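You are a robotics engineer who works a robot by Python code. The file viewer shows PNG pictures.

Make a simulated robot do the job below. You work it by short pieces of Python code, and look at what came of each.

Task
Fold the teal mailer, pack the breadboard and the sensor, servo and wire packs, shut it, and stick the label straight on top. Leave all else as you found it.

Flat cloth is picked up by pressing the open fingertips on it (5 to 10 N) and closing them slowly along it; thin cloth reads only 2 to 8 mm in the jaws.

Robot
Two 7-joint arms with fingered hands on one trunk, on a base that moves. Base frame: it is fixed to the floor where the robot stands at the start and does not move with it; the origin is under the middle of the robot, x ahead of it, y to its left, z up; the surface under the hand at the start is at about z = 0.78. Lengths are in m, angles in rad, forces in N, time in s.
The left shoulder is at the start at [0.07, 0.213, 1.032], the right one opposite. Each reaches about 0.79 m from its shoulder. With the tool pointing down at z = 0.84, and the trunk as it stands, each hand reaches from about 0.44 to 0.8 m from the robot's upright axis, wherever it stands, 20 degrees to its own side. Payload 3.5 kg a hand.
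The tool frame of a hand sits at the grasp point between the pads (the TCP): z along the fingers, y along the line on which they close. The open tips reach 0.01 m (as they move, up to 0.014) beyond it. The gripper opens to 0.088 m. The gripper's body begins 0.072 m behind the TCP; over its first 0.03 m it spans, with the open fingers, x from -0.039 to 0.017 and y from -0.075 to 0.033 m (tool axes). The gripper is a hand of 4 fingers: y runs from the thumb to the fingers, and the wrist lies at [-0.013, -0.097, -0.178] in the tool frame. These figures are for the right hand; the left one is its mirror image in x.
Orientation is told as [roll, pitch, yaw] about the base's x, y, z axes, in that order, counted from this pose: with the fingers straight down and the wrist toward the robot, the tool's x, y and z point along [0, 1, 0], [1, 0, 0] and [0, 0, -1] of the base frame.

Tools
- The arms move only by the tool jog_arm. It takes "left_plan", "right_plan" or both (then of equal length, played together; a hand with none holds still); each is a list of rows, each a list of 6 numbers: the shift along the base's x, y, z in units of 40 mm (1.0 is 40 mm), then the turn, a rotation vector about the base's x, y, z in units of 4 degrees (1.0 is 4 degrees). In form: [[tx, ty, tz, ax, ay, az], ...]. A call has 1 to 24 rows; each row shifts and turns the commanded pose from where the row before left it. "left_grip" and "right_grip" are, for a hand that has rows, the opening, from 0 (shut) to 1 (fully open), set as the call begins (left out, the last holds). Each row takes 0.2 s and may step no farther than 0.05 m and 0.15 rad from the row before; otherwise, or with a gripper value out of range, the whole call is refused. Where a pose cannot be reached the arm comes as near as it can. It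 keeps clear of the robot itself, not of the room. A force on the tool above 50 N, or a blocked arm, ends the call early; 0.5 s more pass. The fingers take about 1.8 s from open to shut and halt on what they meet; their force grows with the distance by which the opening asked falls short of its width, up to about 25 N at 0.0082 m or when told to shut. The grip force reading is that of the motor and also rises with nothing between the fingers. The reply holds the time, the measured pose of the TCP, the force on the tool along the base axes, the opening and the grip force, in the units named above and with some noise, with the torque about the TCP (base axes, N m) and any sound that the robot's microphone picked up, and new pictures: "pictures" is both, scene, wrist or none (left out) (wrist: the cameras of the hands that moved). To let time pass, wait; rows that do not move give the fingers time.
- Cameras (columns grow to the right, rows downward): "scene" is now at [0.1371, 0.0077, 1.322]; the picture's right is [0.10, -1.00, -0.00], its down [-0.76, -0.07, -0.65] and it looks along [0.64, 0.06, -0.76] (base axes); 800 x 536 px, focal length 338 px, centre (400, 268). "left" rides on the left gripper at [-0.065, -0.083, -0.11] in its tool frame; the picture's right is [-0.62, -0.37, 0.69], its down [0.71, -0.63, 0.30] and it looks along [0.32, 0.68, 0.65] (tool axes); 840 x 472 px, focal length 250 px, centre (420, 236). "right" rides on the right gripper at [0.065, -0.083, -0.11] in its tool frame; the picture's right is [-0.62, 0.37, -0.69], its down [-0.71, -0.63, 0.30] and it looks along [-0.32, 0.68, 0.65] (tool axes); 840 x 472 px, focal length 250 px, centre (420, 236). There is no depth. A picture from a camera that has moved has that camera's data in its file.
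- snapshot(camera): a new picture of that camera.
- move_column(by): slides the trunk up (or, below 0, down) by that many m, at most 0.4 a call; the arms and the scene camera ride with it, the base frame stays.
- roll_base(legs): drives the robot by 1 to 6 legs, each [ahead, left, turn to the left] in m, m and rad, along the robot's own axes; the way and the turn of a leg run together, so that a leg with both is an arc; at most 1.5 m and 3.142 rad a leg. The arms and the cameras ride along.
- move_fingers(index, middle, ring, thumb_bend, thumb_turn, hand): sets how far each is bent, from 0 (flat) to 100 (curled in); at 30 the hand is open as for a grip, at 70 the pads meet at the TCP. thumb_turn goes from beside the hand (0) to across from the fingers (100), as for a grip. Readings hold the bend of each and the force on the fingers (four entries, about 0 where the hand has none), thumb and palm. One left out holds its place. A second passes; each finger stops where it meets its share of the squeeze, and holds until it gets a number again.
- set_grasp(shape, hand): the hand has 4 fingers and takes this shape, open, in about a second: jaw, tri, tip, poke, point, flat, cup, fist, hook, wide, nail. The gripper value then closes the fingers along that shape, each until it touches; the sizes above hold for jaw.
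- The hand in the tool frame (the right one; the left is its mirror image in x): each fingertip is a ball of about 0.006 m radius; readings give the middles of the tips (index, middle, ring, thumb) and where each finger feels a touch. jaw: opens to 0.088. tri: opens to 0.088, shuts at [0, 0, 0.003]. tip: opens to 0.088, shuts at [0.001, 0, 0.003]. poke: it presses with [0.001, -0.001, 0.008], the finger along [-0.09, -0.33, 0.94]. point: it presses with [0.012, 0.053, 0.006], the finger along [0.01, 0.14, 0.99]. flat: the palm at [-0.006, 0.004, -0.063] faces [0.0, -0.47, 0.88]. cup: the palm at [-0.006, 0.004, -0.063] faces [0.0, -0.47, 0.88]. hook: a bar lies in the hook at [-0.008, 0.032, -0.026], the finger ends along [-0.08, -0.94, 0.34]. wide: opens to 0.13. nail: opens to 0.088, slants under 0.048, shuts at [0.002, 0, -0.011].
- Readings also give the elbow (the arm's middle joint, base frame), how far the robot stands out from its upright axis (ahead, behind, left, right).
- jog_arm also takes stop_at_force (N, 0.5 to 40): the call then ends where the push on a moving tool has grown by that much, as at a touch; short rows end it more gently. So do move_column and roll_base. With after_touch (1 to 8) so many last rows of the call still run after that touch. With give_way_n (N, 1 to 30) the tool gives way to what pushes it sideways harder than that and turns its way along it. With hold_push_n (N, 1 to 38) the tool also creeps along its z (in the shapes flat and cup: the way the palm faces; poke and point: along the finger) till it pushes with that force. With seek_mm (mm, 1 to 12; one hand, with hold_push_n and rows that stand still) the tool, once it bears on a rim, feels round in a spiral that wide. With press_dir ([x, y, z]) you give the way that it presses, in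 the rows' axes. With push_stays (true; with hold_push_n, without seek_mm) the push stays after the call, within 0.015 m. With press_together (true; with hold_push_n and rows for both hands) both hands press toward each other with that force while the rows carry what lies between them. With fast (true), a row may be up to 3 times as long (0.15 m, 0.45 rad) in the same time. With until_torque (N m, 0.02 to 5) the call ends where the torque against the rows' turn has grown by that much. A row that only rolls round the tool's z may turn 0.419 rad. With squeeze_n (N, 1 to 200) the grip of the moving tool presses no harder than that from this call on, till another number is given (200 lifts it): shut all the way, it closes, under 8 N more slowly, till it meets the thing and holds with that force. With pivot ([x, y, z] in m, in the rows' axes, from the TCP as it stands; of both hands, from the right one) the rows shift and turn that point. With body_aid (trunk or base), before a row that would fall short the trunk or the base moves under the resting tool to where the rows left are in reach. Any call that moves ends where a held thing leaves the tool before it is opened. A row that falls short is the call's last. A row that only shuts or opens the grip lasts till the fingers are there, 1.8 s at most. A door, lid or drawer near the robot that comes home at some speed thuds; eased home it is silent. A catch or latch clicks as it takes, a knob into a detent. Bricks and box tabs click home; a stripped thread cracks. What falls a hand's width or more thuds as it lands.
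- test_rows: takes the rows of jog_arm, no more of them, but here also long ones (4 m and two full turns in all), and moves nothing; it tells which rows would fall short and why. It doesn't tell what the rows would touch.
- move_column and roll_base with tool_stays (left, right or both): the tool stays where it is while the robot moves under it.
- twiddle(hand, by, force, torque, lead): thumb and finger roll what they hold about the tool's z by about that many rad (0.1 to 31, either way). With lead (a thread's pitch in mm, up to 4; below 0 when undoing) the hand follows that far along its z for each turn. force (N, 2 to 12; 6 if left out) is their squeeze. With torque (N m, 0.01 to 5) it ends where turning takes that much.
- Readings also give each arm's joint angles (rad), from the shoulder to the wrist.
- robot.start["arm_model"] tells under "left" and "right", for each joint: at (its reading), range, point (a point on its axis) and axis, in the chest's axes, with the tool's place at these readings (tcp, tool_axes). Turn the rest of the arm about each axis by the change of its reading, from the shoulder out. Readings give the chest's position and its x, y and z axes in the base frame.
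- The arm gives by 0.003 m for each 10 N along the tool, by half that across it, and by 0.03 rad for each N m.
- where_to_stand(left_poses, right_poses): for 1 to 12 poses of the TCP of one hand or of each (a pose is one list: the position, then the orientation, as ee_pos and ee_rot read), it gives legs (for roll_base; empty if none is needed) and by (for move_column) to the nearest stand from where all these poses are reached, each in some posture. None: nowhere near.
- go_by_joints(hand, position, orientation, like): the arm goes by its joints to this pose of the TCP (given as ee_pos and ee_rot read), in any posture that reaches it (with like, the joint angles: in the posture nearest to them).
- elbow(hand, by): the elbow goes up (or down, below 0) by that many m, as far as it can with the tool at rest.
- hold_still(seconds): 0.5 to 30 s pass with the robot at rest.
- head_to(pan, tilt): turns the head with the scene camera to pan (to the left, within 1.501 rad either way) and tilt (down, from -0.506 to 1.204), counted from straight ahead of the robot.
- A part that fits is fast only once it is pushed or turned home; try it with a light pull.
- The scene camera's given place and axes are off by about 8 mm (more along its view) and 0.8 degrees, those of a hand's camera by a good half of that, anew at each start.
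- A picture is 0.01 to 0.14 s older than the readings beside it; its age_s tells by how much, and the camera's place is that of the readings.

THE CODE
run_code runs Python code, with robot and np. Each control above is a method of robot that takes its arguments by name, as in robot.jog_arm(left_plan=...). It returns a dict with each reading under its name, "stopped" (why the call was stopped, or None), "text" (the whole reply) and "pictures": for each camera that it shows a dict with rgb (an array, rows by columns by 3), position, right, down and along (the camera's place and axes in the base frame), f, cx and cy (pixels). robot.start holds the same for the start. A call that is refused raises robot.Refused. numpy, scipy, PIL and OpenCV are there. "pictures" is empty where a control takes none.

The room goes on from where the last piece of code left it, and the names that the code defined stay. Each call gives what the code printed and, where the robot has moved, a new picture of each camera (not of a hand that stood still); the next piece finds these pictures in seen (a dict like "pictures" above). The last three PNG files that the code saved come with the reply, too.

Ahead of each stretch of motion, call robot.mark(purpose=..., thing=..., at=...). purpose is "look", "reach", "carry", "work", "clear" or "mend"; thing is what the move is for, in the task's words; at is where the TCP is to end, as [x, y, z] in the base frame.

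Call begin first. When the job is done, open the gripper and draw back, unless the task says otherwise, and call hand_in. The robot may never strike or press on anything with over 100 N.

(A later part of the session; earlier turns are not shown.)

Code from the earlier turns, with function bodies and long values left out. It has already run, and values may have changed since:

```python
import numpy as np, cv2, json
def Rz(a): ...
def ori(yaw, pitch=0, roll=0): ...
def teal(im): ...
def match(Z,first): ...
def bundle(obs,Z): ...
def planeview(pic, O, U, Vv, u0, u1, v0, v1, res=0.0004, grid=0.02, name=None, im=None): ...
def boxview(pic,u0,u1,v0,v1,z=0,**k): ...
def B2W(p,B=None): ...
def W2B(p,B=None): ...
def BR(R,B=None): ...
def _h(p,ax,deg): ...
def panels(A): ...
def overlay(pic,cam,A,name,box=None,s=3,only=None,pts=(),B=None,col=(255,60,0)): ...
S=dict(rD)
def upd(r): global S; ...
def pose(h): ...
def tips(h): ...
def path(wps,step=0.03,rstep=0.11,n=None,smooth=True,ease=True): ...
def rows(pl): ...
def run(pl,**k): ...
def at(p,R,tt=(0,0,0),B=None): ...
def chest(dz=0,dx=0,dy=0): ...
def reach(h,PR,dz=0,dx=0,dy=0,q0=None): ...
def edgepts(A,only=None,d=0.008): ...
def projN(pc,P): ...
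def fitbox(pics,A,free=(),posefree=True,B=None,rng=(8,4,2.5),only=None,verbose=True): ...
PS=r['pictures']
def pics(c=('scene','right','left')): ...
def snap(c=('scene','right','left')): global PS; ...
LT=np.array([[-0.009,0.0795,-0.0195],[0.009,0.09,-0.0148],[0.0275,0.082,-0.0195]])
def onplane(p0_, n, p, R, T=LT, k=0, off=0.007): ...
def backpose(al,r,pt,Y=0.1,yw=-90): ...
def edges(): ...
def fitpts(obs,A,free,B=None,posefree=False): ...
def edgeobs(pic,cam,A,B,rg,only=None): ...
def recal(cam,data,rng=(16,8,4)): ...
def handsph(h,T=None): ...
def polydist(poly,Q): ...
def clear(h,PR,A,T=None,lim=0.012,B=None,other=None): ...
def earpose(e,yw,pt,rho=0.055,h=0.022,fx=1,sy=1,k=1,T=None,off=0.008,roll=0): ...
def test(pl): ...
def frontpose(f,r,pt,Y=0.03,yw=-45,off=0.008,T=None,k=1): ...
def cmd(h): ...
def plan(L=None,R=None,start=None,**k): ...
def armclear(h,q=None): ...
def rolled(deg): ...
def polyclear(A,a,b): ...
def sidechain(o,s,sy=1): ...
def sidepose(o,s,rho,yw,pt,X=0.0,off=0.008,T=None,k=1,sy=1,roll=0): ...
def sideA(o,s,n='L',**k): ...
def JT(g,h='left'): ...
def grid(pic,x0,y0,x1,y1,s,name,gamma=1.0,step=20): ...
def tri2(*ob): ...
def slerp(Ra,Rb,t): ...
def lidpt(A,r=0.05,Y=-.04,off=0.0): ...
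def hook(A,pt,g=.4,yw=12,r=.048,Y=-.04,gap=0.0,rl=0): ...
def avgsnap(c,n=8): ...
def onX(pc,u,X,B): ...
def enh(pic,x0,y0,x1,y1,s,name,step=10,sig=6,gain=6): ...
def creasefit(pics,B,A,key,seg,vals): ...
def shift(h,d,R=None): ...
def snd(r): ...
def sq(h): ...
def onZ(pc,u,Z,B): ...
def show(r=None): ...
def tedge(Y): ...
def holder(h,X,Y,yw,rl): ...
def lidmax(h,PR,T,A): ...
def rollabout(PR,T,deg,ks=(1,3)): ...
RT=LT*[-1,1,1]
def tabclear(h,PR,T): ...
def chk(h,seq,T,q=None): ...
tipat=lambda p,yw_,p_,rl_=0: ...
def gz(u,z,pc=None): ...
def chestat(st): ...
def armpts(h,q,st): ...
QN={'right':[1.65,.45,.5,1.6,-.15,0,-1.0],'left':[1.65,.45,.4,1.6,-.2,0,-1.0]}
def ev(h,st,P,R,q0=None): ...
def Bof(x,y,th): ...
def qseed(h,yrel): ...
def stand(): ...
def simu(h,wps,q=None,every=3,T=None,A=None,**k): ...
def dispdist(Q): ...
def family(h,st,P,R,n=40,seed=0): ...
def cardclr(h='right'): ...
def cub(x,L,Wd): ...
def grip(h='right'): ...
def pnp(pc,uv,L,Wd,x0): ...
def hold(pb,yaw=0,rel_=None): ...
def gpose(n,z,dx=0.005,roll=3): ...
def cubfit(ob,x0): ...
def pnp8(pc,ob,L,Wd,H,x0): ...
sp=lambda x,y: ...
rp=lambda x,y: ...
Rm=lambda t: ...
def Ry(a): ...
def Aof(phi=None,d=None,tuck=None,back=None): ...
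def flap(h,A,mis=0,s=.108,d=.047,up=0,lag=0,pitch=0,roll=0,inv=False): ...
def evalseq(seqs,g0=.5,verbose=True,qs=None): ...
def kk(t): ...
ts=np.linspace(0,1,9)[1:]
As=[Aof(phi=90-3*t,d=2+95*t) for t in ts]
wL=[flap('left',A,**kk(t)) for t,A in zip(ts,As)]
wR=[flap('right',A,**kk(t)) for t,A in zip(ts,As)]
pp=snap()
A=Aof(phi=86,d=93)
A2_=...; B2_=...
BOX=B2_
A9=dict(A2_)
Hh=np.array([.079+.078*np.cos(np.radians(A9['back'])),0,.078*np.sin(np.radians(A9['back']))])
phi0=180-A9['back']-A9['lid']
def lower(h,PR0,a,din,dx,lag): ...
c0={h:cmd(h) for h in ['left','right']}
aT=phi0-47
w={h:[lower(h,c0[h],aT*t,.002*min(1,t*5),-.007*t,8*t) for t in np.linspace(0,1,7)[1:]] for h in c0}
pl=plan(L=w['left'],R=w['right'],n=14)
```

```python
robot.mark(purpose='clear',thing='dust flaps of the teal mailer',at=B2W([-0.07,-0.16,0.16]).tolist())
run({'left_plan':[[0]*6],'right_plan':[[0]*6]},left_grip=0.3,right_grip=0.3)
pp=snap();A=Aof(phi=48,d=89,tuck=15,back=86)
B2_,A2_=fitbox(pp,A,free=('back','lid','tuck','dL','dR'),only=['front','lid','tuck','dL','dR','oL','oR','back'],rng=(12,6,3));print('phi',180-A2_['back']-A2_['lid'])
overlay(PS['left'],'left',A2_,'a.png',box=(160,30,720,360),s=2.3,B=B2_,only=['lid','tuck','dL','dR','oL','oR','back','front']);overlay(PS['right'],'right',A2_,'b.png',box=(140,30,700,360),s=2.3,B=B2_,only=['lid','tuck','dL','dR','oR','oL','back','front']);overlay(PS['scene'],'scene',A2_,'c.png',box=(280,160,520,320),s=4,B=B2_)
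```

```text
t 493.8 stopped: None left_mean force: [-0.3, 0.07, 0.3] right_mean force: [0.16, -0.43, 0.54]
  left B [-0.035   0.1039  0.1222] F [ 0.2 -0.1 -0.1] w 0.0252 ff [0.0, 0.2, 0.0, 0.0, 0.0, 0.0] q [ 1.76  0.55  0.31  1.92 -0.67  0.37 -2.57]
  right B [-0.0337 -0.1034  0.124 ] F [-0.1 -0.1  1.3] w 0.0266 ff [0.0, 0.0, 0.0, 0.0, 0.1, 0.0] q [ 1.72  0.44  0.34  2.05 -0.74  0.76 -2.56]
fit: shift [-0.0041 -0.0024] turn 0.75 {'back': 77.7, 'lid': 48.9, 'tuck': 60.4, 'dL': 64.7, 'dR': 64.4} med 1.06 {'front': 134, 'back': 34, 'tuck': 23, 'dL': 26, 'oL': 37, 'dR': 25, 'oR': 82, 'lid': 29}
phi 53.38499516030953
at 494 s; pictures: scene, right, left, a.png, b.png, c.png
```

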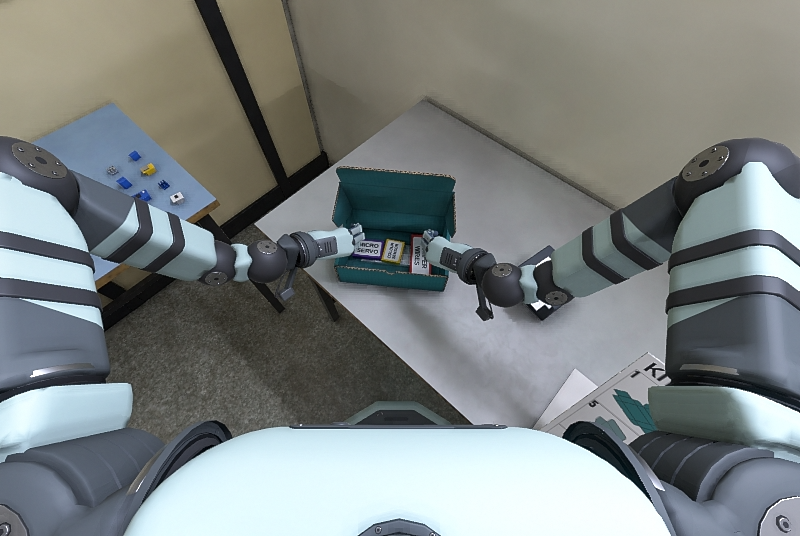

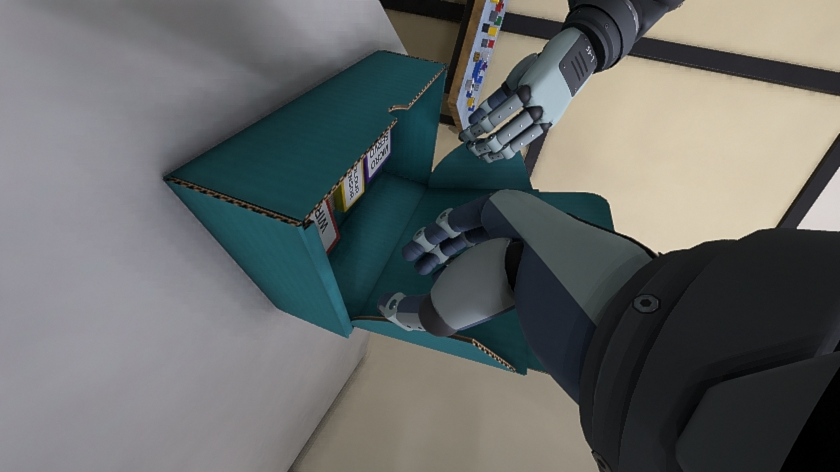

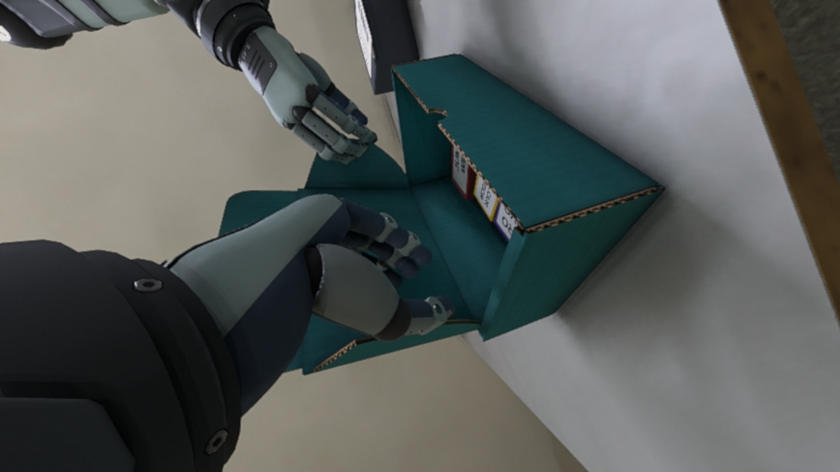

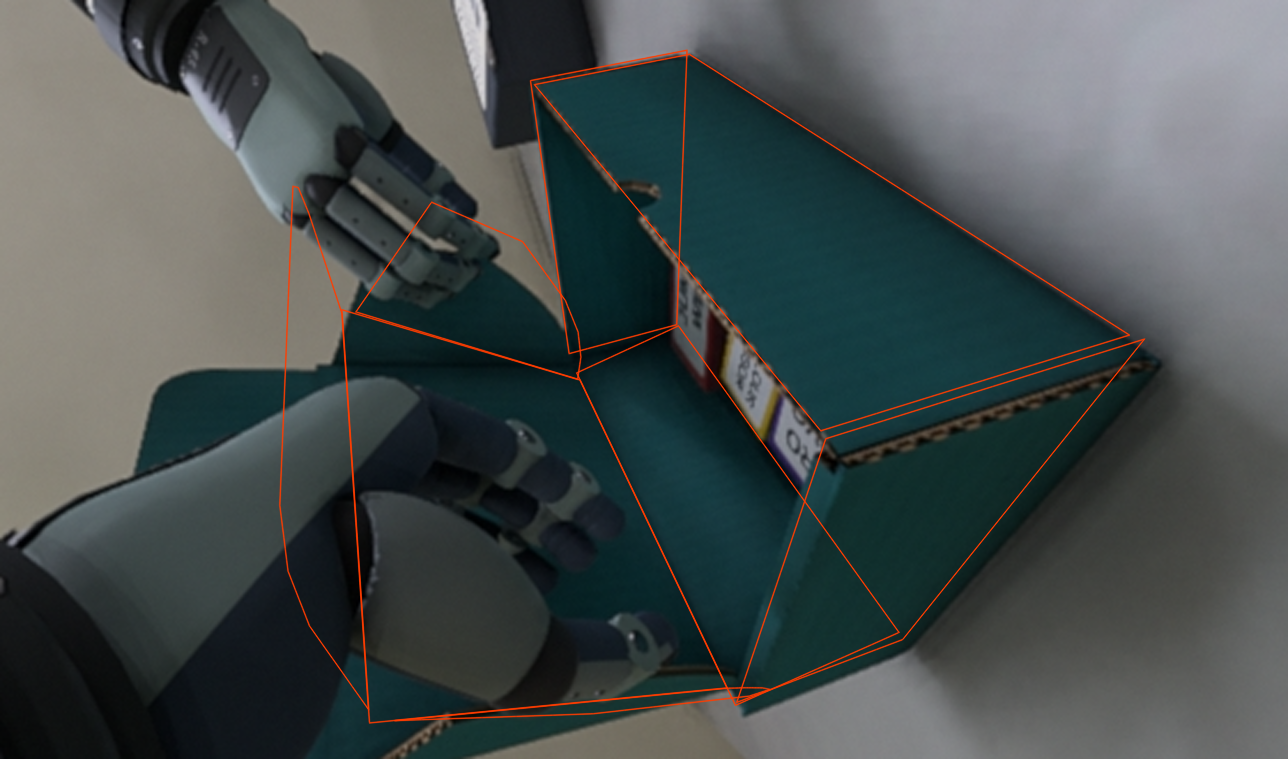

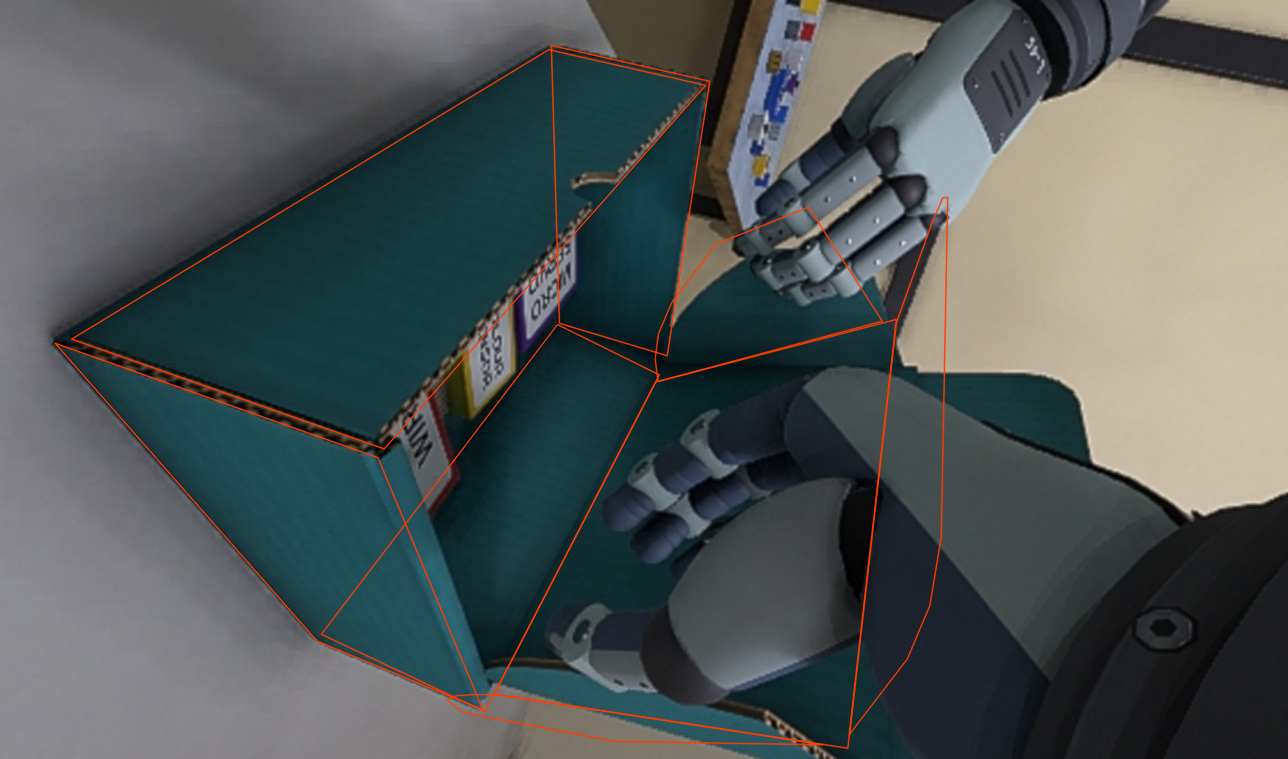

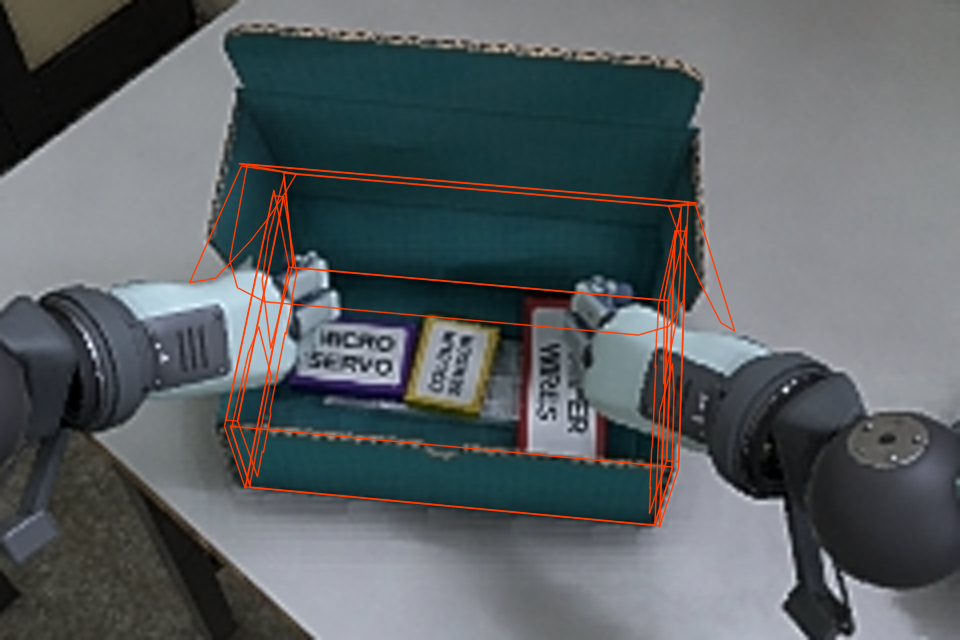

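```python
pp=[(c,avgsnap(c,4)) for c in ['scene','right','left']];PS=dict(pp)
best=None
for ph in [66,70,74]:
    B2_,A2_=fitbox(pp,Aof(phi=ph,d=78,tuck=10,back=83),free=('back','lid','tuck','dL','dR'),only=['front','lid','tuck','dL','dR','oL','oR','back'],rng=(12,6,3));print('phi',180-A2_['back']-A2_['lid'])
overlay(PS['left'],'left',A2_,'a.png',box=(260,110,560,390),s=4,B=B2_,only=['lid','tuck','dL','dR']);overlay(PS['right'],'right',A2_,'b.png',box=(290,110,590,390),s=4,B=B2_,only=['lid','tuck','dL','dR']);overlay(PS['scene'],'scene',A2_,'c.png',box=(310,150,480,305),s=7,B=B2_,only=['lid','tuck','dL','dR','front'])
```

```text
fit: shift [-0.0041 -0.0011] turn 0.87 {'back': 86.8, 'lid': 22.4, 'tuck': 4.6, 'dL': 79.1, 'dR': 83.5} med 0.75 {'front': 146, 'back': 23, 'lid': 35, 'tuck': 55, 'dL': 47, 'oL': 36, 'dR': 60, 'oR': 67}
phi 70.73652340315049
fit: shift [-0.004   0.0006] turn 0.65 {'back': 83.8, 'lid': 25.6, 'tuck': 6.7, 'dL': 82.4, 'dR': 79.9} med 0.74 {'front': 139, 'back': 25, 'lid': 54, 'tuck': 67, 'dL': 51, 'oL': 52, 'dR': 56, 'oR': 52}
phi 70.63787806798506
fit: shift [-0.0037  0.0007] turn 0.51 {'back': 84.4, 'lid': 24.5, 'tuck': 8.0, 'dL': 83.1, 'dR': 82.8} med 0.72 {'front': 140, 'back': 23, 'lid': 51, 'tuck': 65, 'dL': 48, 'oL': 63, 'dR': 58, 'oR': 54}
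phi 71.1271514034787
at 494 s; pictures: a.png, b.png, c.png
```

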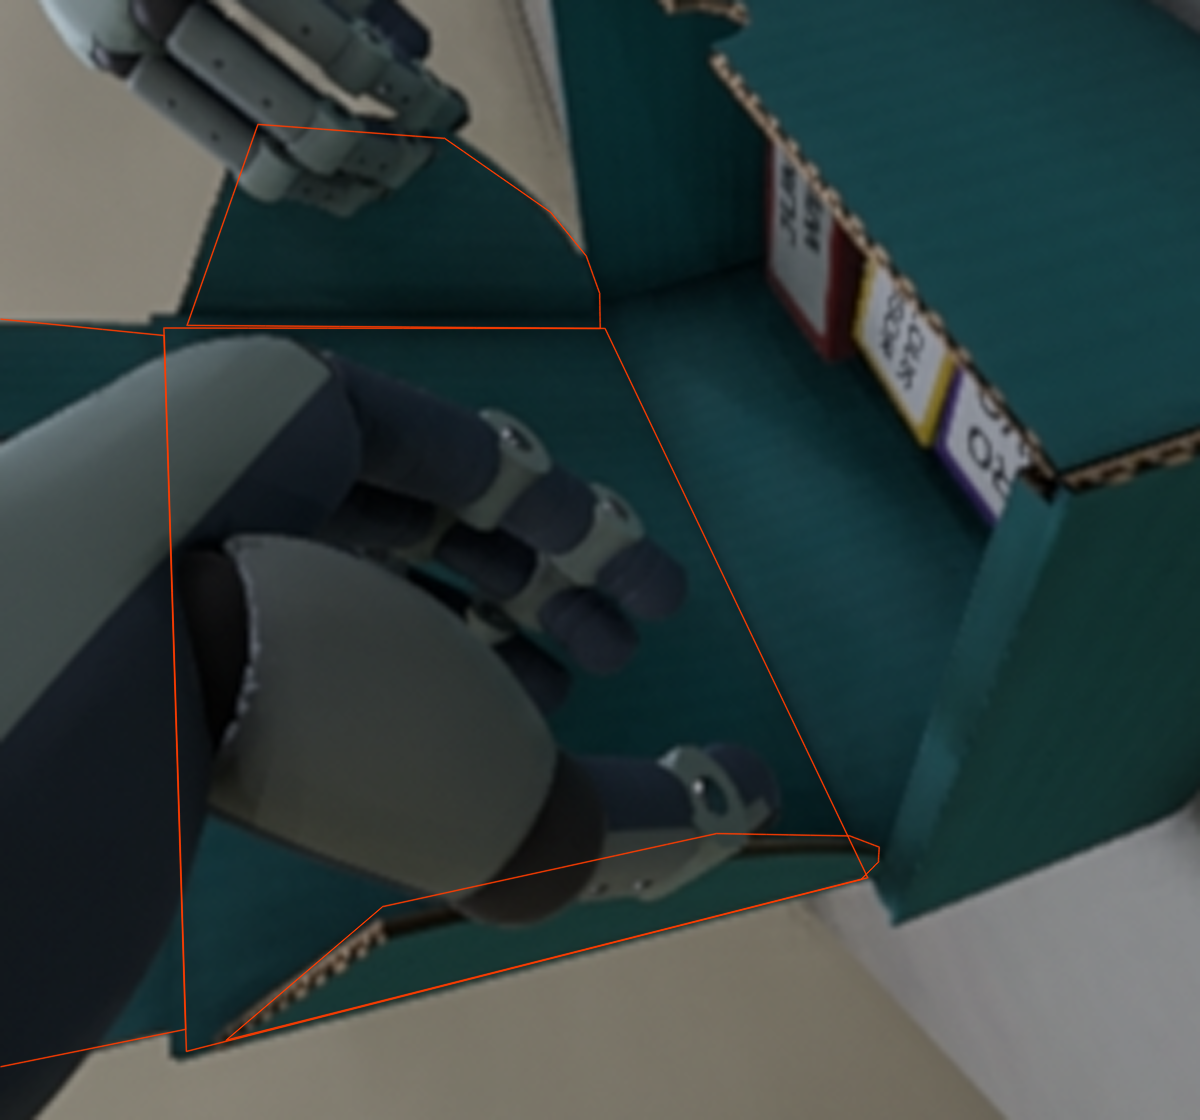

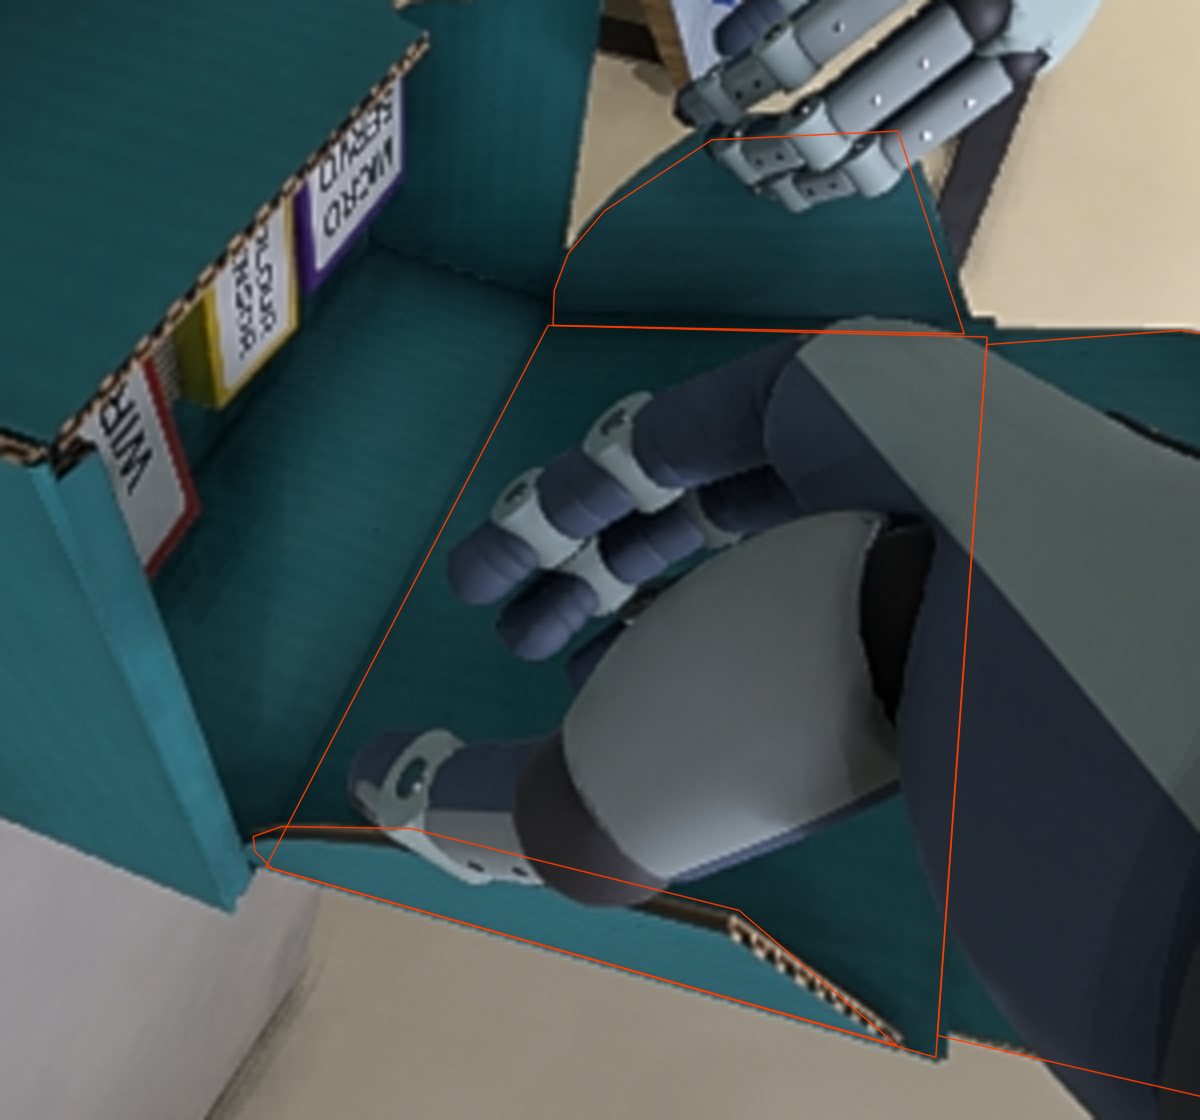

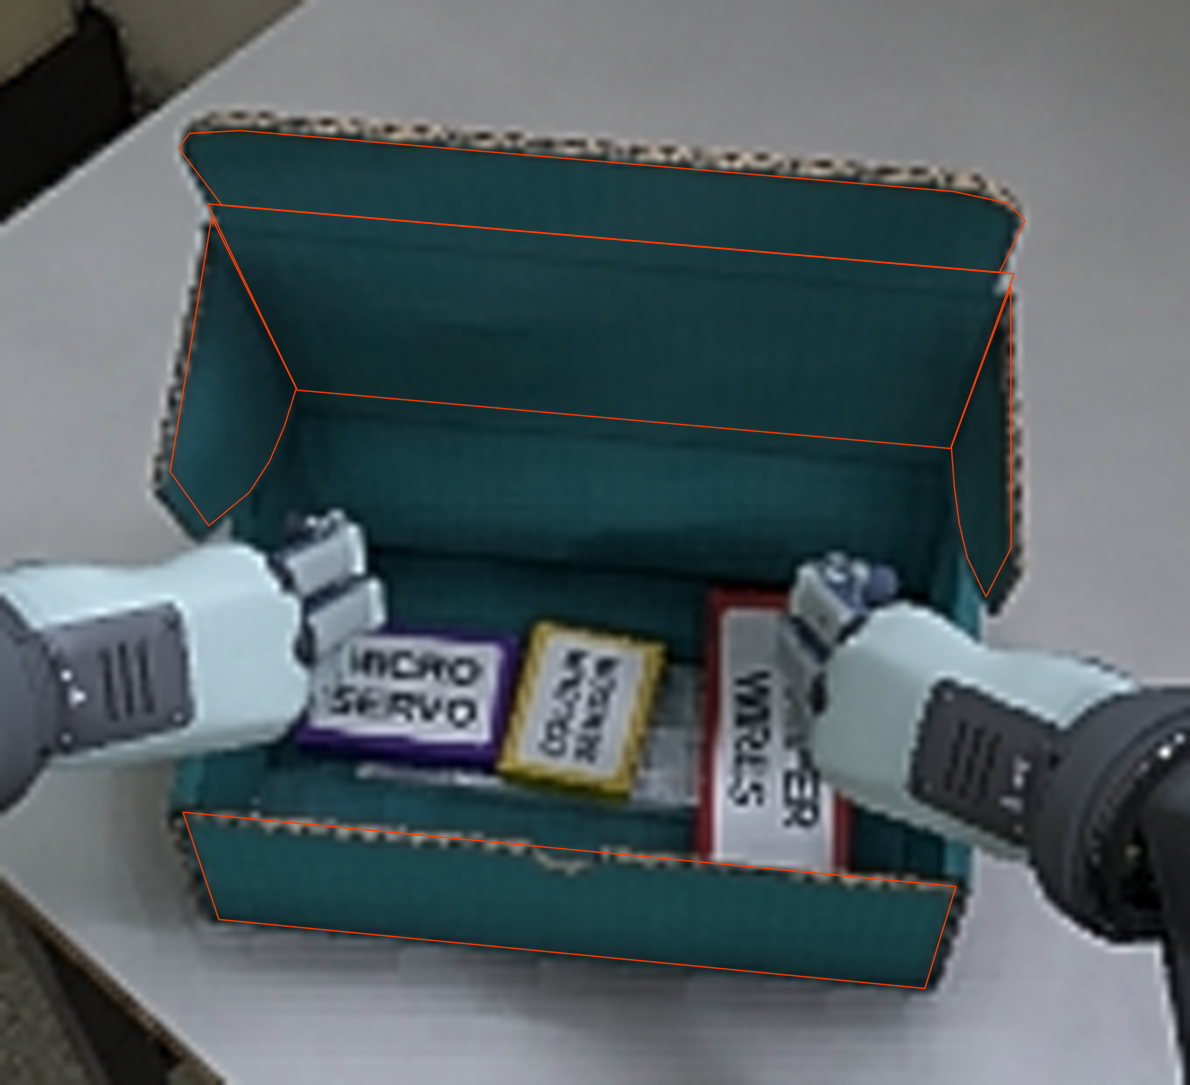

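```python
BOX=B2_;A9=dict(A2_);A9.update(dL=80,dR=80,back=84.5,lid=25,tuck=7)
print(np.round(LT,4),np.round(RT,4))
def tk(A,r,Y,off=0): return (panels(A)[1]['tuck']@np.array([.312+r,Y,off,1]))[:3]
def ld(A,s,Y,off=0): return (panels(A)[1]['lid']@np.array([.157+s,Y,off,1]))[:3]
st=stand()
for h,TT,sg in [('right',RT,1),('left',LT,-1)]:
  for yaw in [35,50,65]:
    q=np.array(QN[h]);out=[]
    for A,pt in [(Aof(70,tuck=7),30),(Aof(70,tuck=40),30),(Aof(70,tuck=70),25),(Aof(65,tuck=100),10),(Aof(45,tuck=102),0),(Aof(22,tuck=102),0)]:
        PR=at(tk(A,.053,0,-.008),ori(sg*yaw,pt),np.array(TT)[2]);m,dc,body,q=ev(h,st,PR[0],PR[1],q);out.append('m%.2f c%.2f b%.2f q4 %.1f'%(m,dc,body,q[3]))
    print('P',h,yaw,out)
  for yaw in [90,105]:
    q=np.array(QN[h]);out=[]
    for A,rl in [(Aof(70),15),(Aof(45),15),(Aof(22),10),(Aof(0),0)]:
        PR=at(ld(A,.09,-sg*.06,-.008),Ry(rl)@ori(sg*yaw,0),np.array(TT)[0]);m,dc,body,q=ev(h,st,PR[0],PR[1],q);out.append('m%.2f c%.2f b%.2f q4 %.1f'%(m,dc,body,q[3]))
    print('Q',h,yaw,out)
for h in ['right','left']:
  for pt in [45,60,70]:
    out=[]
    for P_,R_ in [(np.array([.688,-.103,.855]),ori(-17,pt)),at([-.046,0,.097],ori(0,pt))]:
        m,dc,body,q=ev(h,st,P_,R_,np.array(QN[h]));out.append('m%.2f c%.2f b%.2f %s'%(m,dc,body,q.round(1)))
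    print('label',h,pt,out)
```

```text
[[-0.009   0.0795 -0.0195]
 [ 0.009   0.09   -0.0148]
 [ 0.0275  0.082  -0.0195]] [[ 0.009   0.0795 -0.0195]
 [-0.009   0.09   -0.0148]
 [-0.0275  0.082  -0.0195]]
P right 35 ['m0.32 c0.19 b0.16 q4 2.2', 'm0.29 c0.19 b0.13 q4 2.2', 'm0.27 c0.18 b0.13 q4 2.2', 'm0.32 c0.17 b0.14 q4 2.2', 'm0.35 c0.16 b0.13 q4 2.2', 'm0.45 c0.13 b0.12 q4 2.1']
P right 50 ['m0.38 c0.17 b0.18 q4 2.1', 'm0.33 c0.15 b0.16 q4 2.2', 'm0.32 c0.16 b0.16 q4 2.2', 'm0.33 c0.20 b0.16 q4 2.2', 'm0.33 c0.21 b0.16 q4 2.2', 'm0.43 c0.18 b0.14 q4 2.1']
P right 65 ['m0.54 c0.17 b0.21 q4 2.0', 'm0.48 c0.15 b0.20 q4 2.0', 'm0.45 c0.15 b0.19 q4 2.1', 'm0.44 c0.19 b0.19 q4 2.1', 'm0.41 c0.20 b0.18 q4 2.1', 'm0.50 c0.17 b0.17 q4 2.0']
Q right 90 ['m0.54 c0.15 b0.19 q4 0.6', 'm0.69 c0.16 b0.20 q4 0.9', 'm0.70 c0.17 b0.20 q4 1.1', 'm0.69 c0.17 b0.20 q4 1.3']
Q right 105 ['m-0.30 c0.14 b0.18 q4 0.3', 'm-0.05 c0.14 b0.18 q4 0.3', 'm0.65 c0.14 b0.19 q4 0.7', 'm0.70 c0.15 b0.20 q4 1.0']
P left 35 ['m0.35 c0.45 b0.17 q4 2.2', 'm0.30 c0.44 b0.16 q4 2.2', 'm0.29 c0.43 b0.15 q4 2.2', 'm0.29 c0.43 b0.16 q4 2.2', 'm0.29 c0.41 b0.15 q4 2.2', 'm0.39 c0.39 b0.13 q4 2.1']
P left 50 ['m0.50 c0.49 b0.20 q4 2.0', 'm0.43 c0.48 b0.19 q4 2.1', 'm0.41 c0.48 b0.19 q4 2.1', 'm0.40 c0.47 b0.18 q4 2.1', 'm0.37 c0.44 b0.17 q4 2.1', 'm0.46 c0.43 b0.17 q4 2.1']
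P left 65 ['m0.72 c0.53 b0.22 q4 1.8', 'm0.65 c0.52 b0.22 q4 1.9', 'm0.61 c0.51 b0.22 q4 1.9', 'm0.57 c0.50 b0.20 q4 1.9', 'm0.50 c0.47 b0.19 q4 2.0', 'm0.58 c0.46 b0.20 q4 1.9']
Q left 90 ['m-0.29 c0.54 b0.18 q4 0.3', 'm-0.04 c0.53 b0.18 q4 0.3', 'm0.65 c0.55 b0.19 q4 0.7', 'm0.73 c0.55 b0.20 q4 1.0']
Q left 105 ['m-0.68 c0.53 b0.18 q4 0.3', 'm-0.42 c0.53 b0.18 q4 0.3', 'm-0.18 c0.53 b0.18 q4 0.3', 'm0.45 c0.54 b0.18 q4 0.5']
label right 45 ['m-1.08 c0.01 b0.10 [ 1.   0.6  1.   1.9 -0.1  2.  -0.7]', 'm0.17 c0.15 b0.11 [ 1.3 -0.1  0.7  1.6 -0.2  1.8 -0.9]']
label right 60 ['m-1.80 c0.04 b0.08 [ 1.   0.3  0.7  1.7 -0.3  2.  -0.7]', 'm0.00 c0.17 b0.11 [ 1.3 -0.2  0.5  1.5 -0.2  2.  -0.7]']
label right 70 ['m-2.22 c0.05 b0.07 [ 1.   0.2  0.6  1.5 -0.3  2.  -0.7]', 'm-0.35 c0.18 b0.11 [ 1.2 -0.3  0.3  1.3 -0.3  2.  -0.7]']
label left 45 ['m0.26 c0.17 b0.08 [ 0.8 -0.1  1.1  1.1 -0.7  0.4 -2.1]', 'm0.24 c0.31 b0.12 [ 1.5 -0.2  0.3  1.8 -0.5  1.7 -0.8]']
label left 60 ['m0.16 c0.18 b0.03 [ 0.6 -0.2  1.1  0.8 -0.9 -0.  -2.1]', 'm0.21 c0.30 b0.01 [ 0.2  0.2  1.8  1.4 -1.2  0.1 -2.8]']
label left 70 ['m0.08 c0.18 b-0.02 [ 0.3 -0.3  1.8  0.6 -0.6 -0.7 -2.6]', 'm0.28 c0.30 b-0.02 [ 0.1  0.1  2.   1.3 -1.2 -0.3 -2.7]']
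at 494 s; pictures: none, as the robot has not moved
```

```python
LT=np.array(LT);RT=np.array(RT)
preP=at(tk(A9,.073,-.015)+[.040,0,.072],ori(-50,22),LT[2])
preQ=at(ld(A9,.095,-.045,-.022),Ry(8)@ori(90,0),RT[0])
Pl,Rl0=pose('left');Pr,Rr0=pose('right');print(W2B(preP[0]),W2B(preQ[0]))
wL=[(B2W([-.066,.10,.165]),slerp(Rl0,preP[1],.2)),(B2W([-.065,.075,.265]),slerp(Rl0,preP[1],.75)),preP]
wR=[(B2W([-.05,-.135,.132]),slerp(Rr0,preQ[1],.1)),(B2W([-.02,-.178,.15]),slerp(Rr0,preQ[1],.45)),(B2W([.055,-.17,.16]),slerp(Rr0,preQ[1],.85)),preQ]
pl=plan(L=wL,R=wR,step=.025);n=len(pl['left_plan']);print(n)
pR_=path([(Pr,Rr0)]+wR,n=n,step=.025);pL_=path([(Pl,Rl0)]+wL,n=n,step=.025)
evalseq({'left':[(p,A9,JT(.3,'left')) for p in pL_],'right':[(p,A9,JT(.3,'right')) for p in pR_]})
print(clear('right',preQ,A9,T=np.vstack([RT,JT(1,'right')[3]])))
test(pl)
```

```text
[-0.0231  0.02    0.3123] [ 0.0817 -0.1245  0.154 ]
12
0 l [-0.03   0.103  0.122] m0.48 card 0.50 body 0.21 armbox 0.09 [ 1.8  0.5  0.2  1.9 -0.7  0.4 -2.5] 
0 r [-0.031 -0.104  0.124] m0.47 card 0.14 body 0.17 armbox 0.09 [ 1.7  0.4  0.3  2.  -0.8  0.8 -2.5] 
   arm-arm 0.246
1 l [-0.039  0.103  0.13 ] m0.50 card 0.50 body 0.20 armbox 0.10 [ 1.8  0.5  0.2  2.  -0.7  0.4 -2.5] 
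1 r [-0.038 -0.115  0.126] m0.44 card 0.13 body 0.16 armbox 0.10 [ 1.8  0.4  0.2  2.1 -0.8  0.8 -2.5] 
   arm-arm 0.258
2 l [-0.057  0.103  0.148] m0.45 card 0.50 body 0.19 armbox 0.12 [ 1.9  0.5  0.2  2.1 -0.7  0.4 -2.4] 
2 r [-0.049 -0.134  0.131] m0.38 card 0.12 body 0.16 armbox 0.11 [ 1.9  0.4  0.1  2.1 -0.8  0.7 -2.4] 
   arm-arm 0.280
3 l [-0.066  0.099  0.167] m0.39 card 0.50 body 0.19 armbox 0.13 [ 2.   0.5  0.1  2.1 -0.7  0.4 -2.3] 
3 r [-0.049 -0.146  0.137] m0.38 card 0.13 body 0.18 armbox 0.12 [ 2.   0.4  0.1  2.1 -0.7  0.6 -2.2] tip2/dR:10
   arm-arm 0.292
4 l [-0.068  0.095  0.187] m0.35 card 0.51 body 0.19 armbox 0.13 [ 2.1  0.5  0.1  2.2 -0.7  0.4 -2.2] 
4 r [-0.039 -0.16   0.143] m0.43 card 0.14 body 0.19 armbox 0.12 [ 2.1  0.4  0.   2.1 -0.6  0.4 -2.1] tip2/dR:1 f2/dR:4
   arm-arm 0.306
5 l [-0.069  0.091  0.208] m0.33 card 0.51 body 0.19 armbox 0.13 [ 2.2  0.5  0.1  2.2 -0.7  0.3 -2. ] 
5 r [-0.026 -0.174  0.148] m0.53 card 0.16 body 0.19 armbox 0.12 [ 2.1  0.4  0.   2.  -0.6  0.2 -1.9] f1/dR:4 tip1/dR:5 f2/dR:7 tip2/dR:8
   arm-arm 0.306
6 l [-0.068  0.086  0.229] m0.32 card 0.52 body 0.18 armbox 0.13 [ 2.3  0.4  0.1  2.2 -0.7  0.3 -1.8] 
6 r [-0.011 -0.182  0.152] m0.65 card 0.18 body 0.19 armbox 0.11 [ 2.1  0.4  0.   1.9 -0.5 -0.  -1.8] f1/dR:12
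   arm-arm 0.306
7 l [-0.067  0.081  0.249] m0.32 card 0.52 body 0.16 armbox 0.13 [ 2.3  0.4  0.   2.2 -0.7  0.3 -1.6] 
7 r [ 0.011 -0.185  0.156] m0.75 card 0.21 body 0.19 armbox 0.10 [ 2.1  0.3  0.   1.7 -0.5 -0.2 -1.7] 
   arm-arm 0.306
8 l [-0.065  0.074  0.266] m0.33 card 0.53 body 0.15 armbox 0.13 [ 2.4  0.3  0.   2.2 -0.7  0.2 -1.5] 
8 r [ 0.034 -0.182  0.158] m0.74 card 0.21 body 0.19 armbox 0.10 [ 2.   0.3  0.1  1.5 -0.5 -0.4 -1.5] 
   arm-arm 0.306
9 l [-0.059  0.064  0.281] m0.36 card 0.52 body 0.14 armbox 0.13 [ 2.4  0.3  0.   2.2 -0.7  0.2 -1.3] 
9 r [ 0.052 -0.173  0.16 ] m0.73 card 0.20 body 0.20 armbox 0.10 [ 1.9  0.3  0.2  1.3 -0.5 -0.7 -1.4] 
   arm-arm 0.306
10 l [-0.046  0.048  0.295] m0.41 card 0.52 body 0.13 armbox 0.12 [ 2.4  0.2  0.1  2.1 -0.7  0.2 -1.2] 
10 r [ 0.063 -0.157  0.159] m0.70 card 0.18 body 0.20 armbox 0.09 [ 1.8  0.3  0.2  1.1 -0.5 -0.8 -1.3] f0/lid:6 f0/dR:6 tip0/lid:6 tip0/dR:7
   arm-arm 0.306
11 l [-0.031  0.029  0.307] m0.48 card 0.51 body 0.12 armbox 0.12 [ 2.4  0.2  0.1  2.  -0.7  0.2 -1. ] 
11 r [ 0.076 -0.136  0.156] m0.65 card 0.17 body 0.20 armbox 0.09 [ 1.7  0.2  0.4  0.8 -0.5 -1.  -1.2] tip0/lid:5 tip0/dR:5
   arm-arm 0.303
12 l [-0.023  0.02   0.312] m0.52 card 0.51 body 0.12 armbox 0.11 [ 2.4  0.2  0.1  2.  -0.6  0.1 -0.9] 
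12 r [ 0.082 -0.124  0.154] m0.62 card 0.16 body 0.19 armbox 0.09 [ 1.6  0.2  0.4  0.7 -0.4 -1.1 -1.2] tip0/lid:8 tip0/dR:10
   arm-arm 0.283

12 rows: ok
at 494 s; pictures: scene
```

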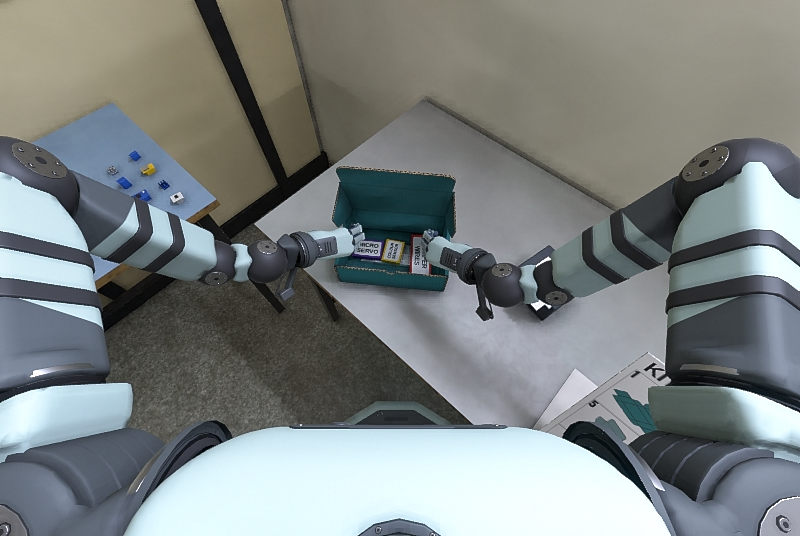

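```python
preP=at(tk(A9,.073,-.015)+[.040,0,.08],ori(-50,22),LT[2])
preQ=at(ld(A9,.095,-.048,-.025),Ry(8)@ori(90,0),RT[0])
wL=[(B2W([-.066,.10,.165]),slerp(Rl0,preP[1],.2)),(B2W([-.065,.075,.272]),slerp(Rl0,preP[1],.75)),preP]
wR=[(B2W([-.056,-.14,.126]),slerp(Rr0,preQ[1],.1)),(B2W([-.032,-.19,.14]),slerp(Rr0,preQ[1],.4)),(B2W([.068,-.178,.156]),slerp(Rr0,preQ[1],.85)),preQ]
pl=plan(L=wL,R=wR,step=.025);n=len(pl['left_plan'])
print([clear('right',p,A9,T=JT(.3,'right')) for p in path([(Pr,Rr0)]+wR,n=n,step=.025)],[clear('left',p,A9,T=JT(.3,'left'),lim=.02) for p in path([(Pl,Rl0)]+wL,n=n,step=.025)])
robot.mark(purpose='reach',thing='tuck flap and lid of the teal mailer',at=preP[0].tolist())
if test(pl):
    run(pl)
    if not S['stopped']:
        upd(robot.move_fingers(index=0,middle=0,ring=0,thumb_bend=35,thumb_turn=97,hand='right'))
        upd(robot.set_grasp(shape='flat',hand='left'));show();print(S['left_fingertips'],S['left_bend'],S['right_fingertips'])
```

```text
['', '', '', '', '', '', '', '', '', '', '', '', 'tip0/lid:11'] ['', '', '', '', '', '', '', '', '', '', '', '', '']
12 rows: ok
t 496.8 stopped: None
  left B [-0.0222  0.0214  0.3187] F [0.7 0.5 0.2] w 0.0252 ff [0.1, 0.0, 0.1, 0.0, 0.0, 0.0] q [ 2.34  0.51  0.52  2.03 -0.19  0.09 -1.11]
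  right B [ 0.086  -0.1271  0.1537] F [ 0.  -0.4  0.3] w 0.0266 ff [0.0, 0.0, 0.1, 0.0, 0.0, 0.0] q [ 1.62  0.23  0.52  0.68 -0.24 -1.1  -1.37]
t 499.0 stopped: None
  left B [-0.0222  0.0215  0.3186] F [-0.7 -0.6  0.2] w 0.0805 ff [0.0, 0.0, 0.1, 0.1, 0.0, 0.0] q [ 2.34  0.51  0.52  2.03 -0.19  0.09 -1.11]
  right B [ 0.0874 -0.1278  0.1541] F [ 0.4  0.1 -0.7] w 0.086 ff [0.0, 0.0, 0.0, 0.1, 0.0, 0.1] q [ 1.62  0.23  0.52  0.68 -0.24 -1.1  -1.37]
[[-0.0102, 0.0763, -0.0157], [0.0089, 0.0839, -0.0107], [0.0271, 0.0786, -0.0177], [-0.039, 0.044, -0.0372]] [5.0, 5.0, 4.0, 72.0, 23.0] [[0.0066, 0.0559, -0.0011], [-0.01, 0.0545, 0.003], [-0.0254, 0.0571, -0.0029], [0.0042, -0.0459, 0.0035]]
at 499 s; pictures: scene, right, left
```

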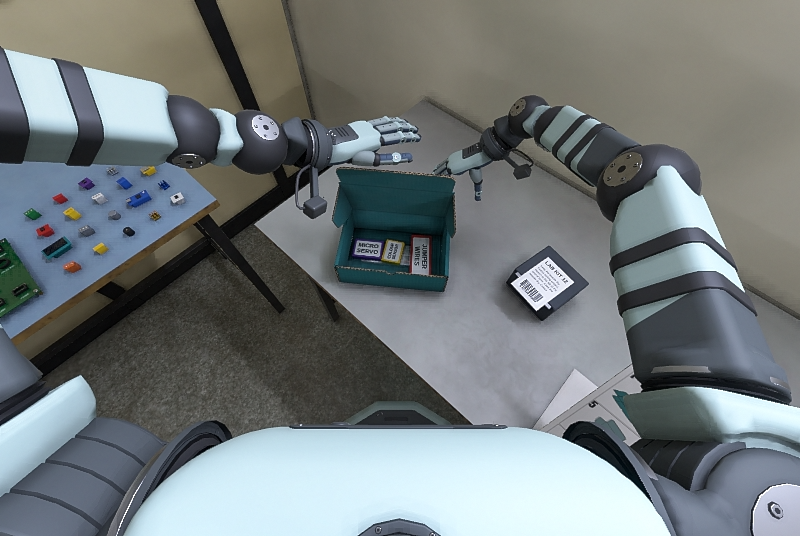

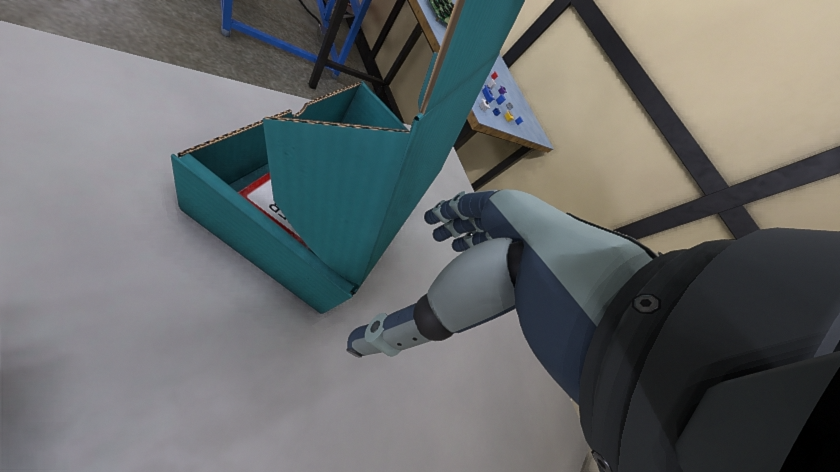

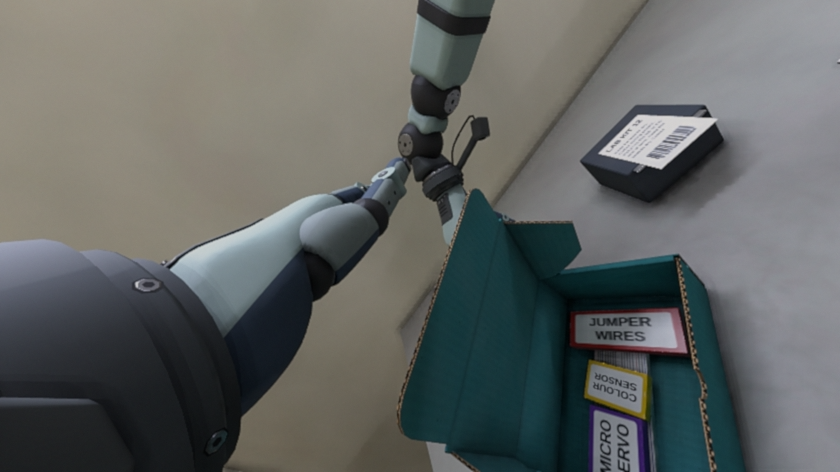

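```python
r=robot.snapshot(camera='scene');print([k for k in r.keys()])
print(S['right_bend'],S['right_shape'],S['left_shape'])
pp=[(c,avgsnap(c,3)) for c in ['scene','right','left']];PS=dict(pp)
B2_,A2_=fitbox(pp,A9,free=('back','lid','tuck','dL','dR'),only=['front','lid','tuck','dL','dR','oL','oR','back'],rng=(8,5,3));print('phi',180-A2_['back']-A2_['lid'])
overlay(PS['left'],'left',A2_,'a.png',box=(380,170,760,472),s=3,B=B2_,only=['lid','tuck','dL','dR','front'],pts=list(tips('left')));overlay(PS['right'],'right',A2_,'b.png',box=(160,0,560,370),s=3,B=B2_,only=['lid','tuck','dR','oR','back','front'],pts=list(tips('right')))
```

```text
['stopped', 'text', 'taken', 'pictures']
[27.0, 26.0, 25.0, 36.0, 96.0] fingers flat
fit: shift [-0.0009 -0.0011] turn 0.06 {'back': 87.8, 'lid': 21.3, 'tuck': 4.9, 'dL': 81.4, 'dR': 84.2} med 0.55 {'front': 88, 'back': 49, 'lid': 60, 'tuck': 77, 'dL': 32, 'oL': 35, 'dR': 53, 'oR': 87}
phi 70.9028227222367
at 499 s; pictures: a.png, b.png
```

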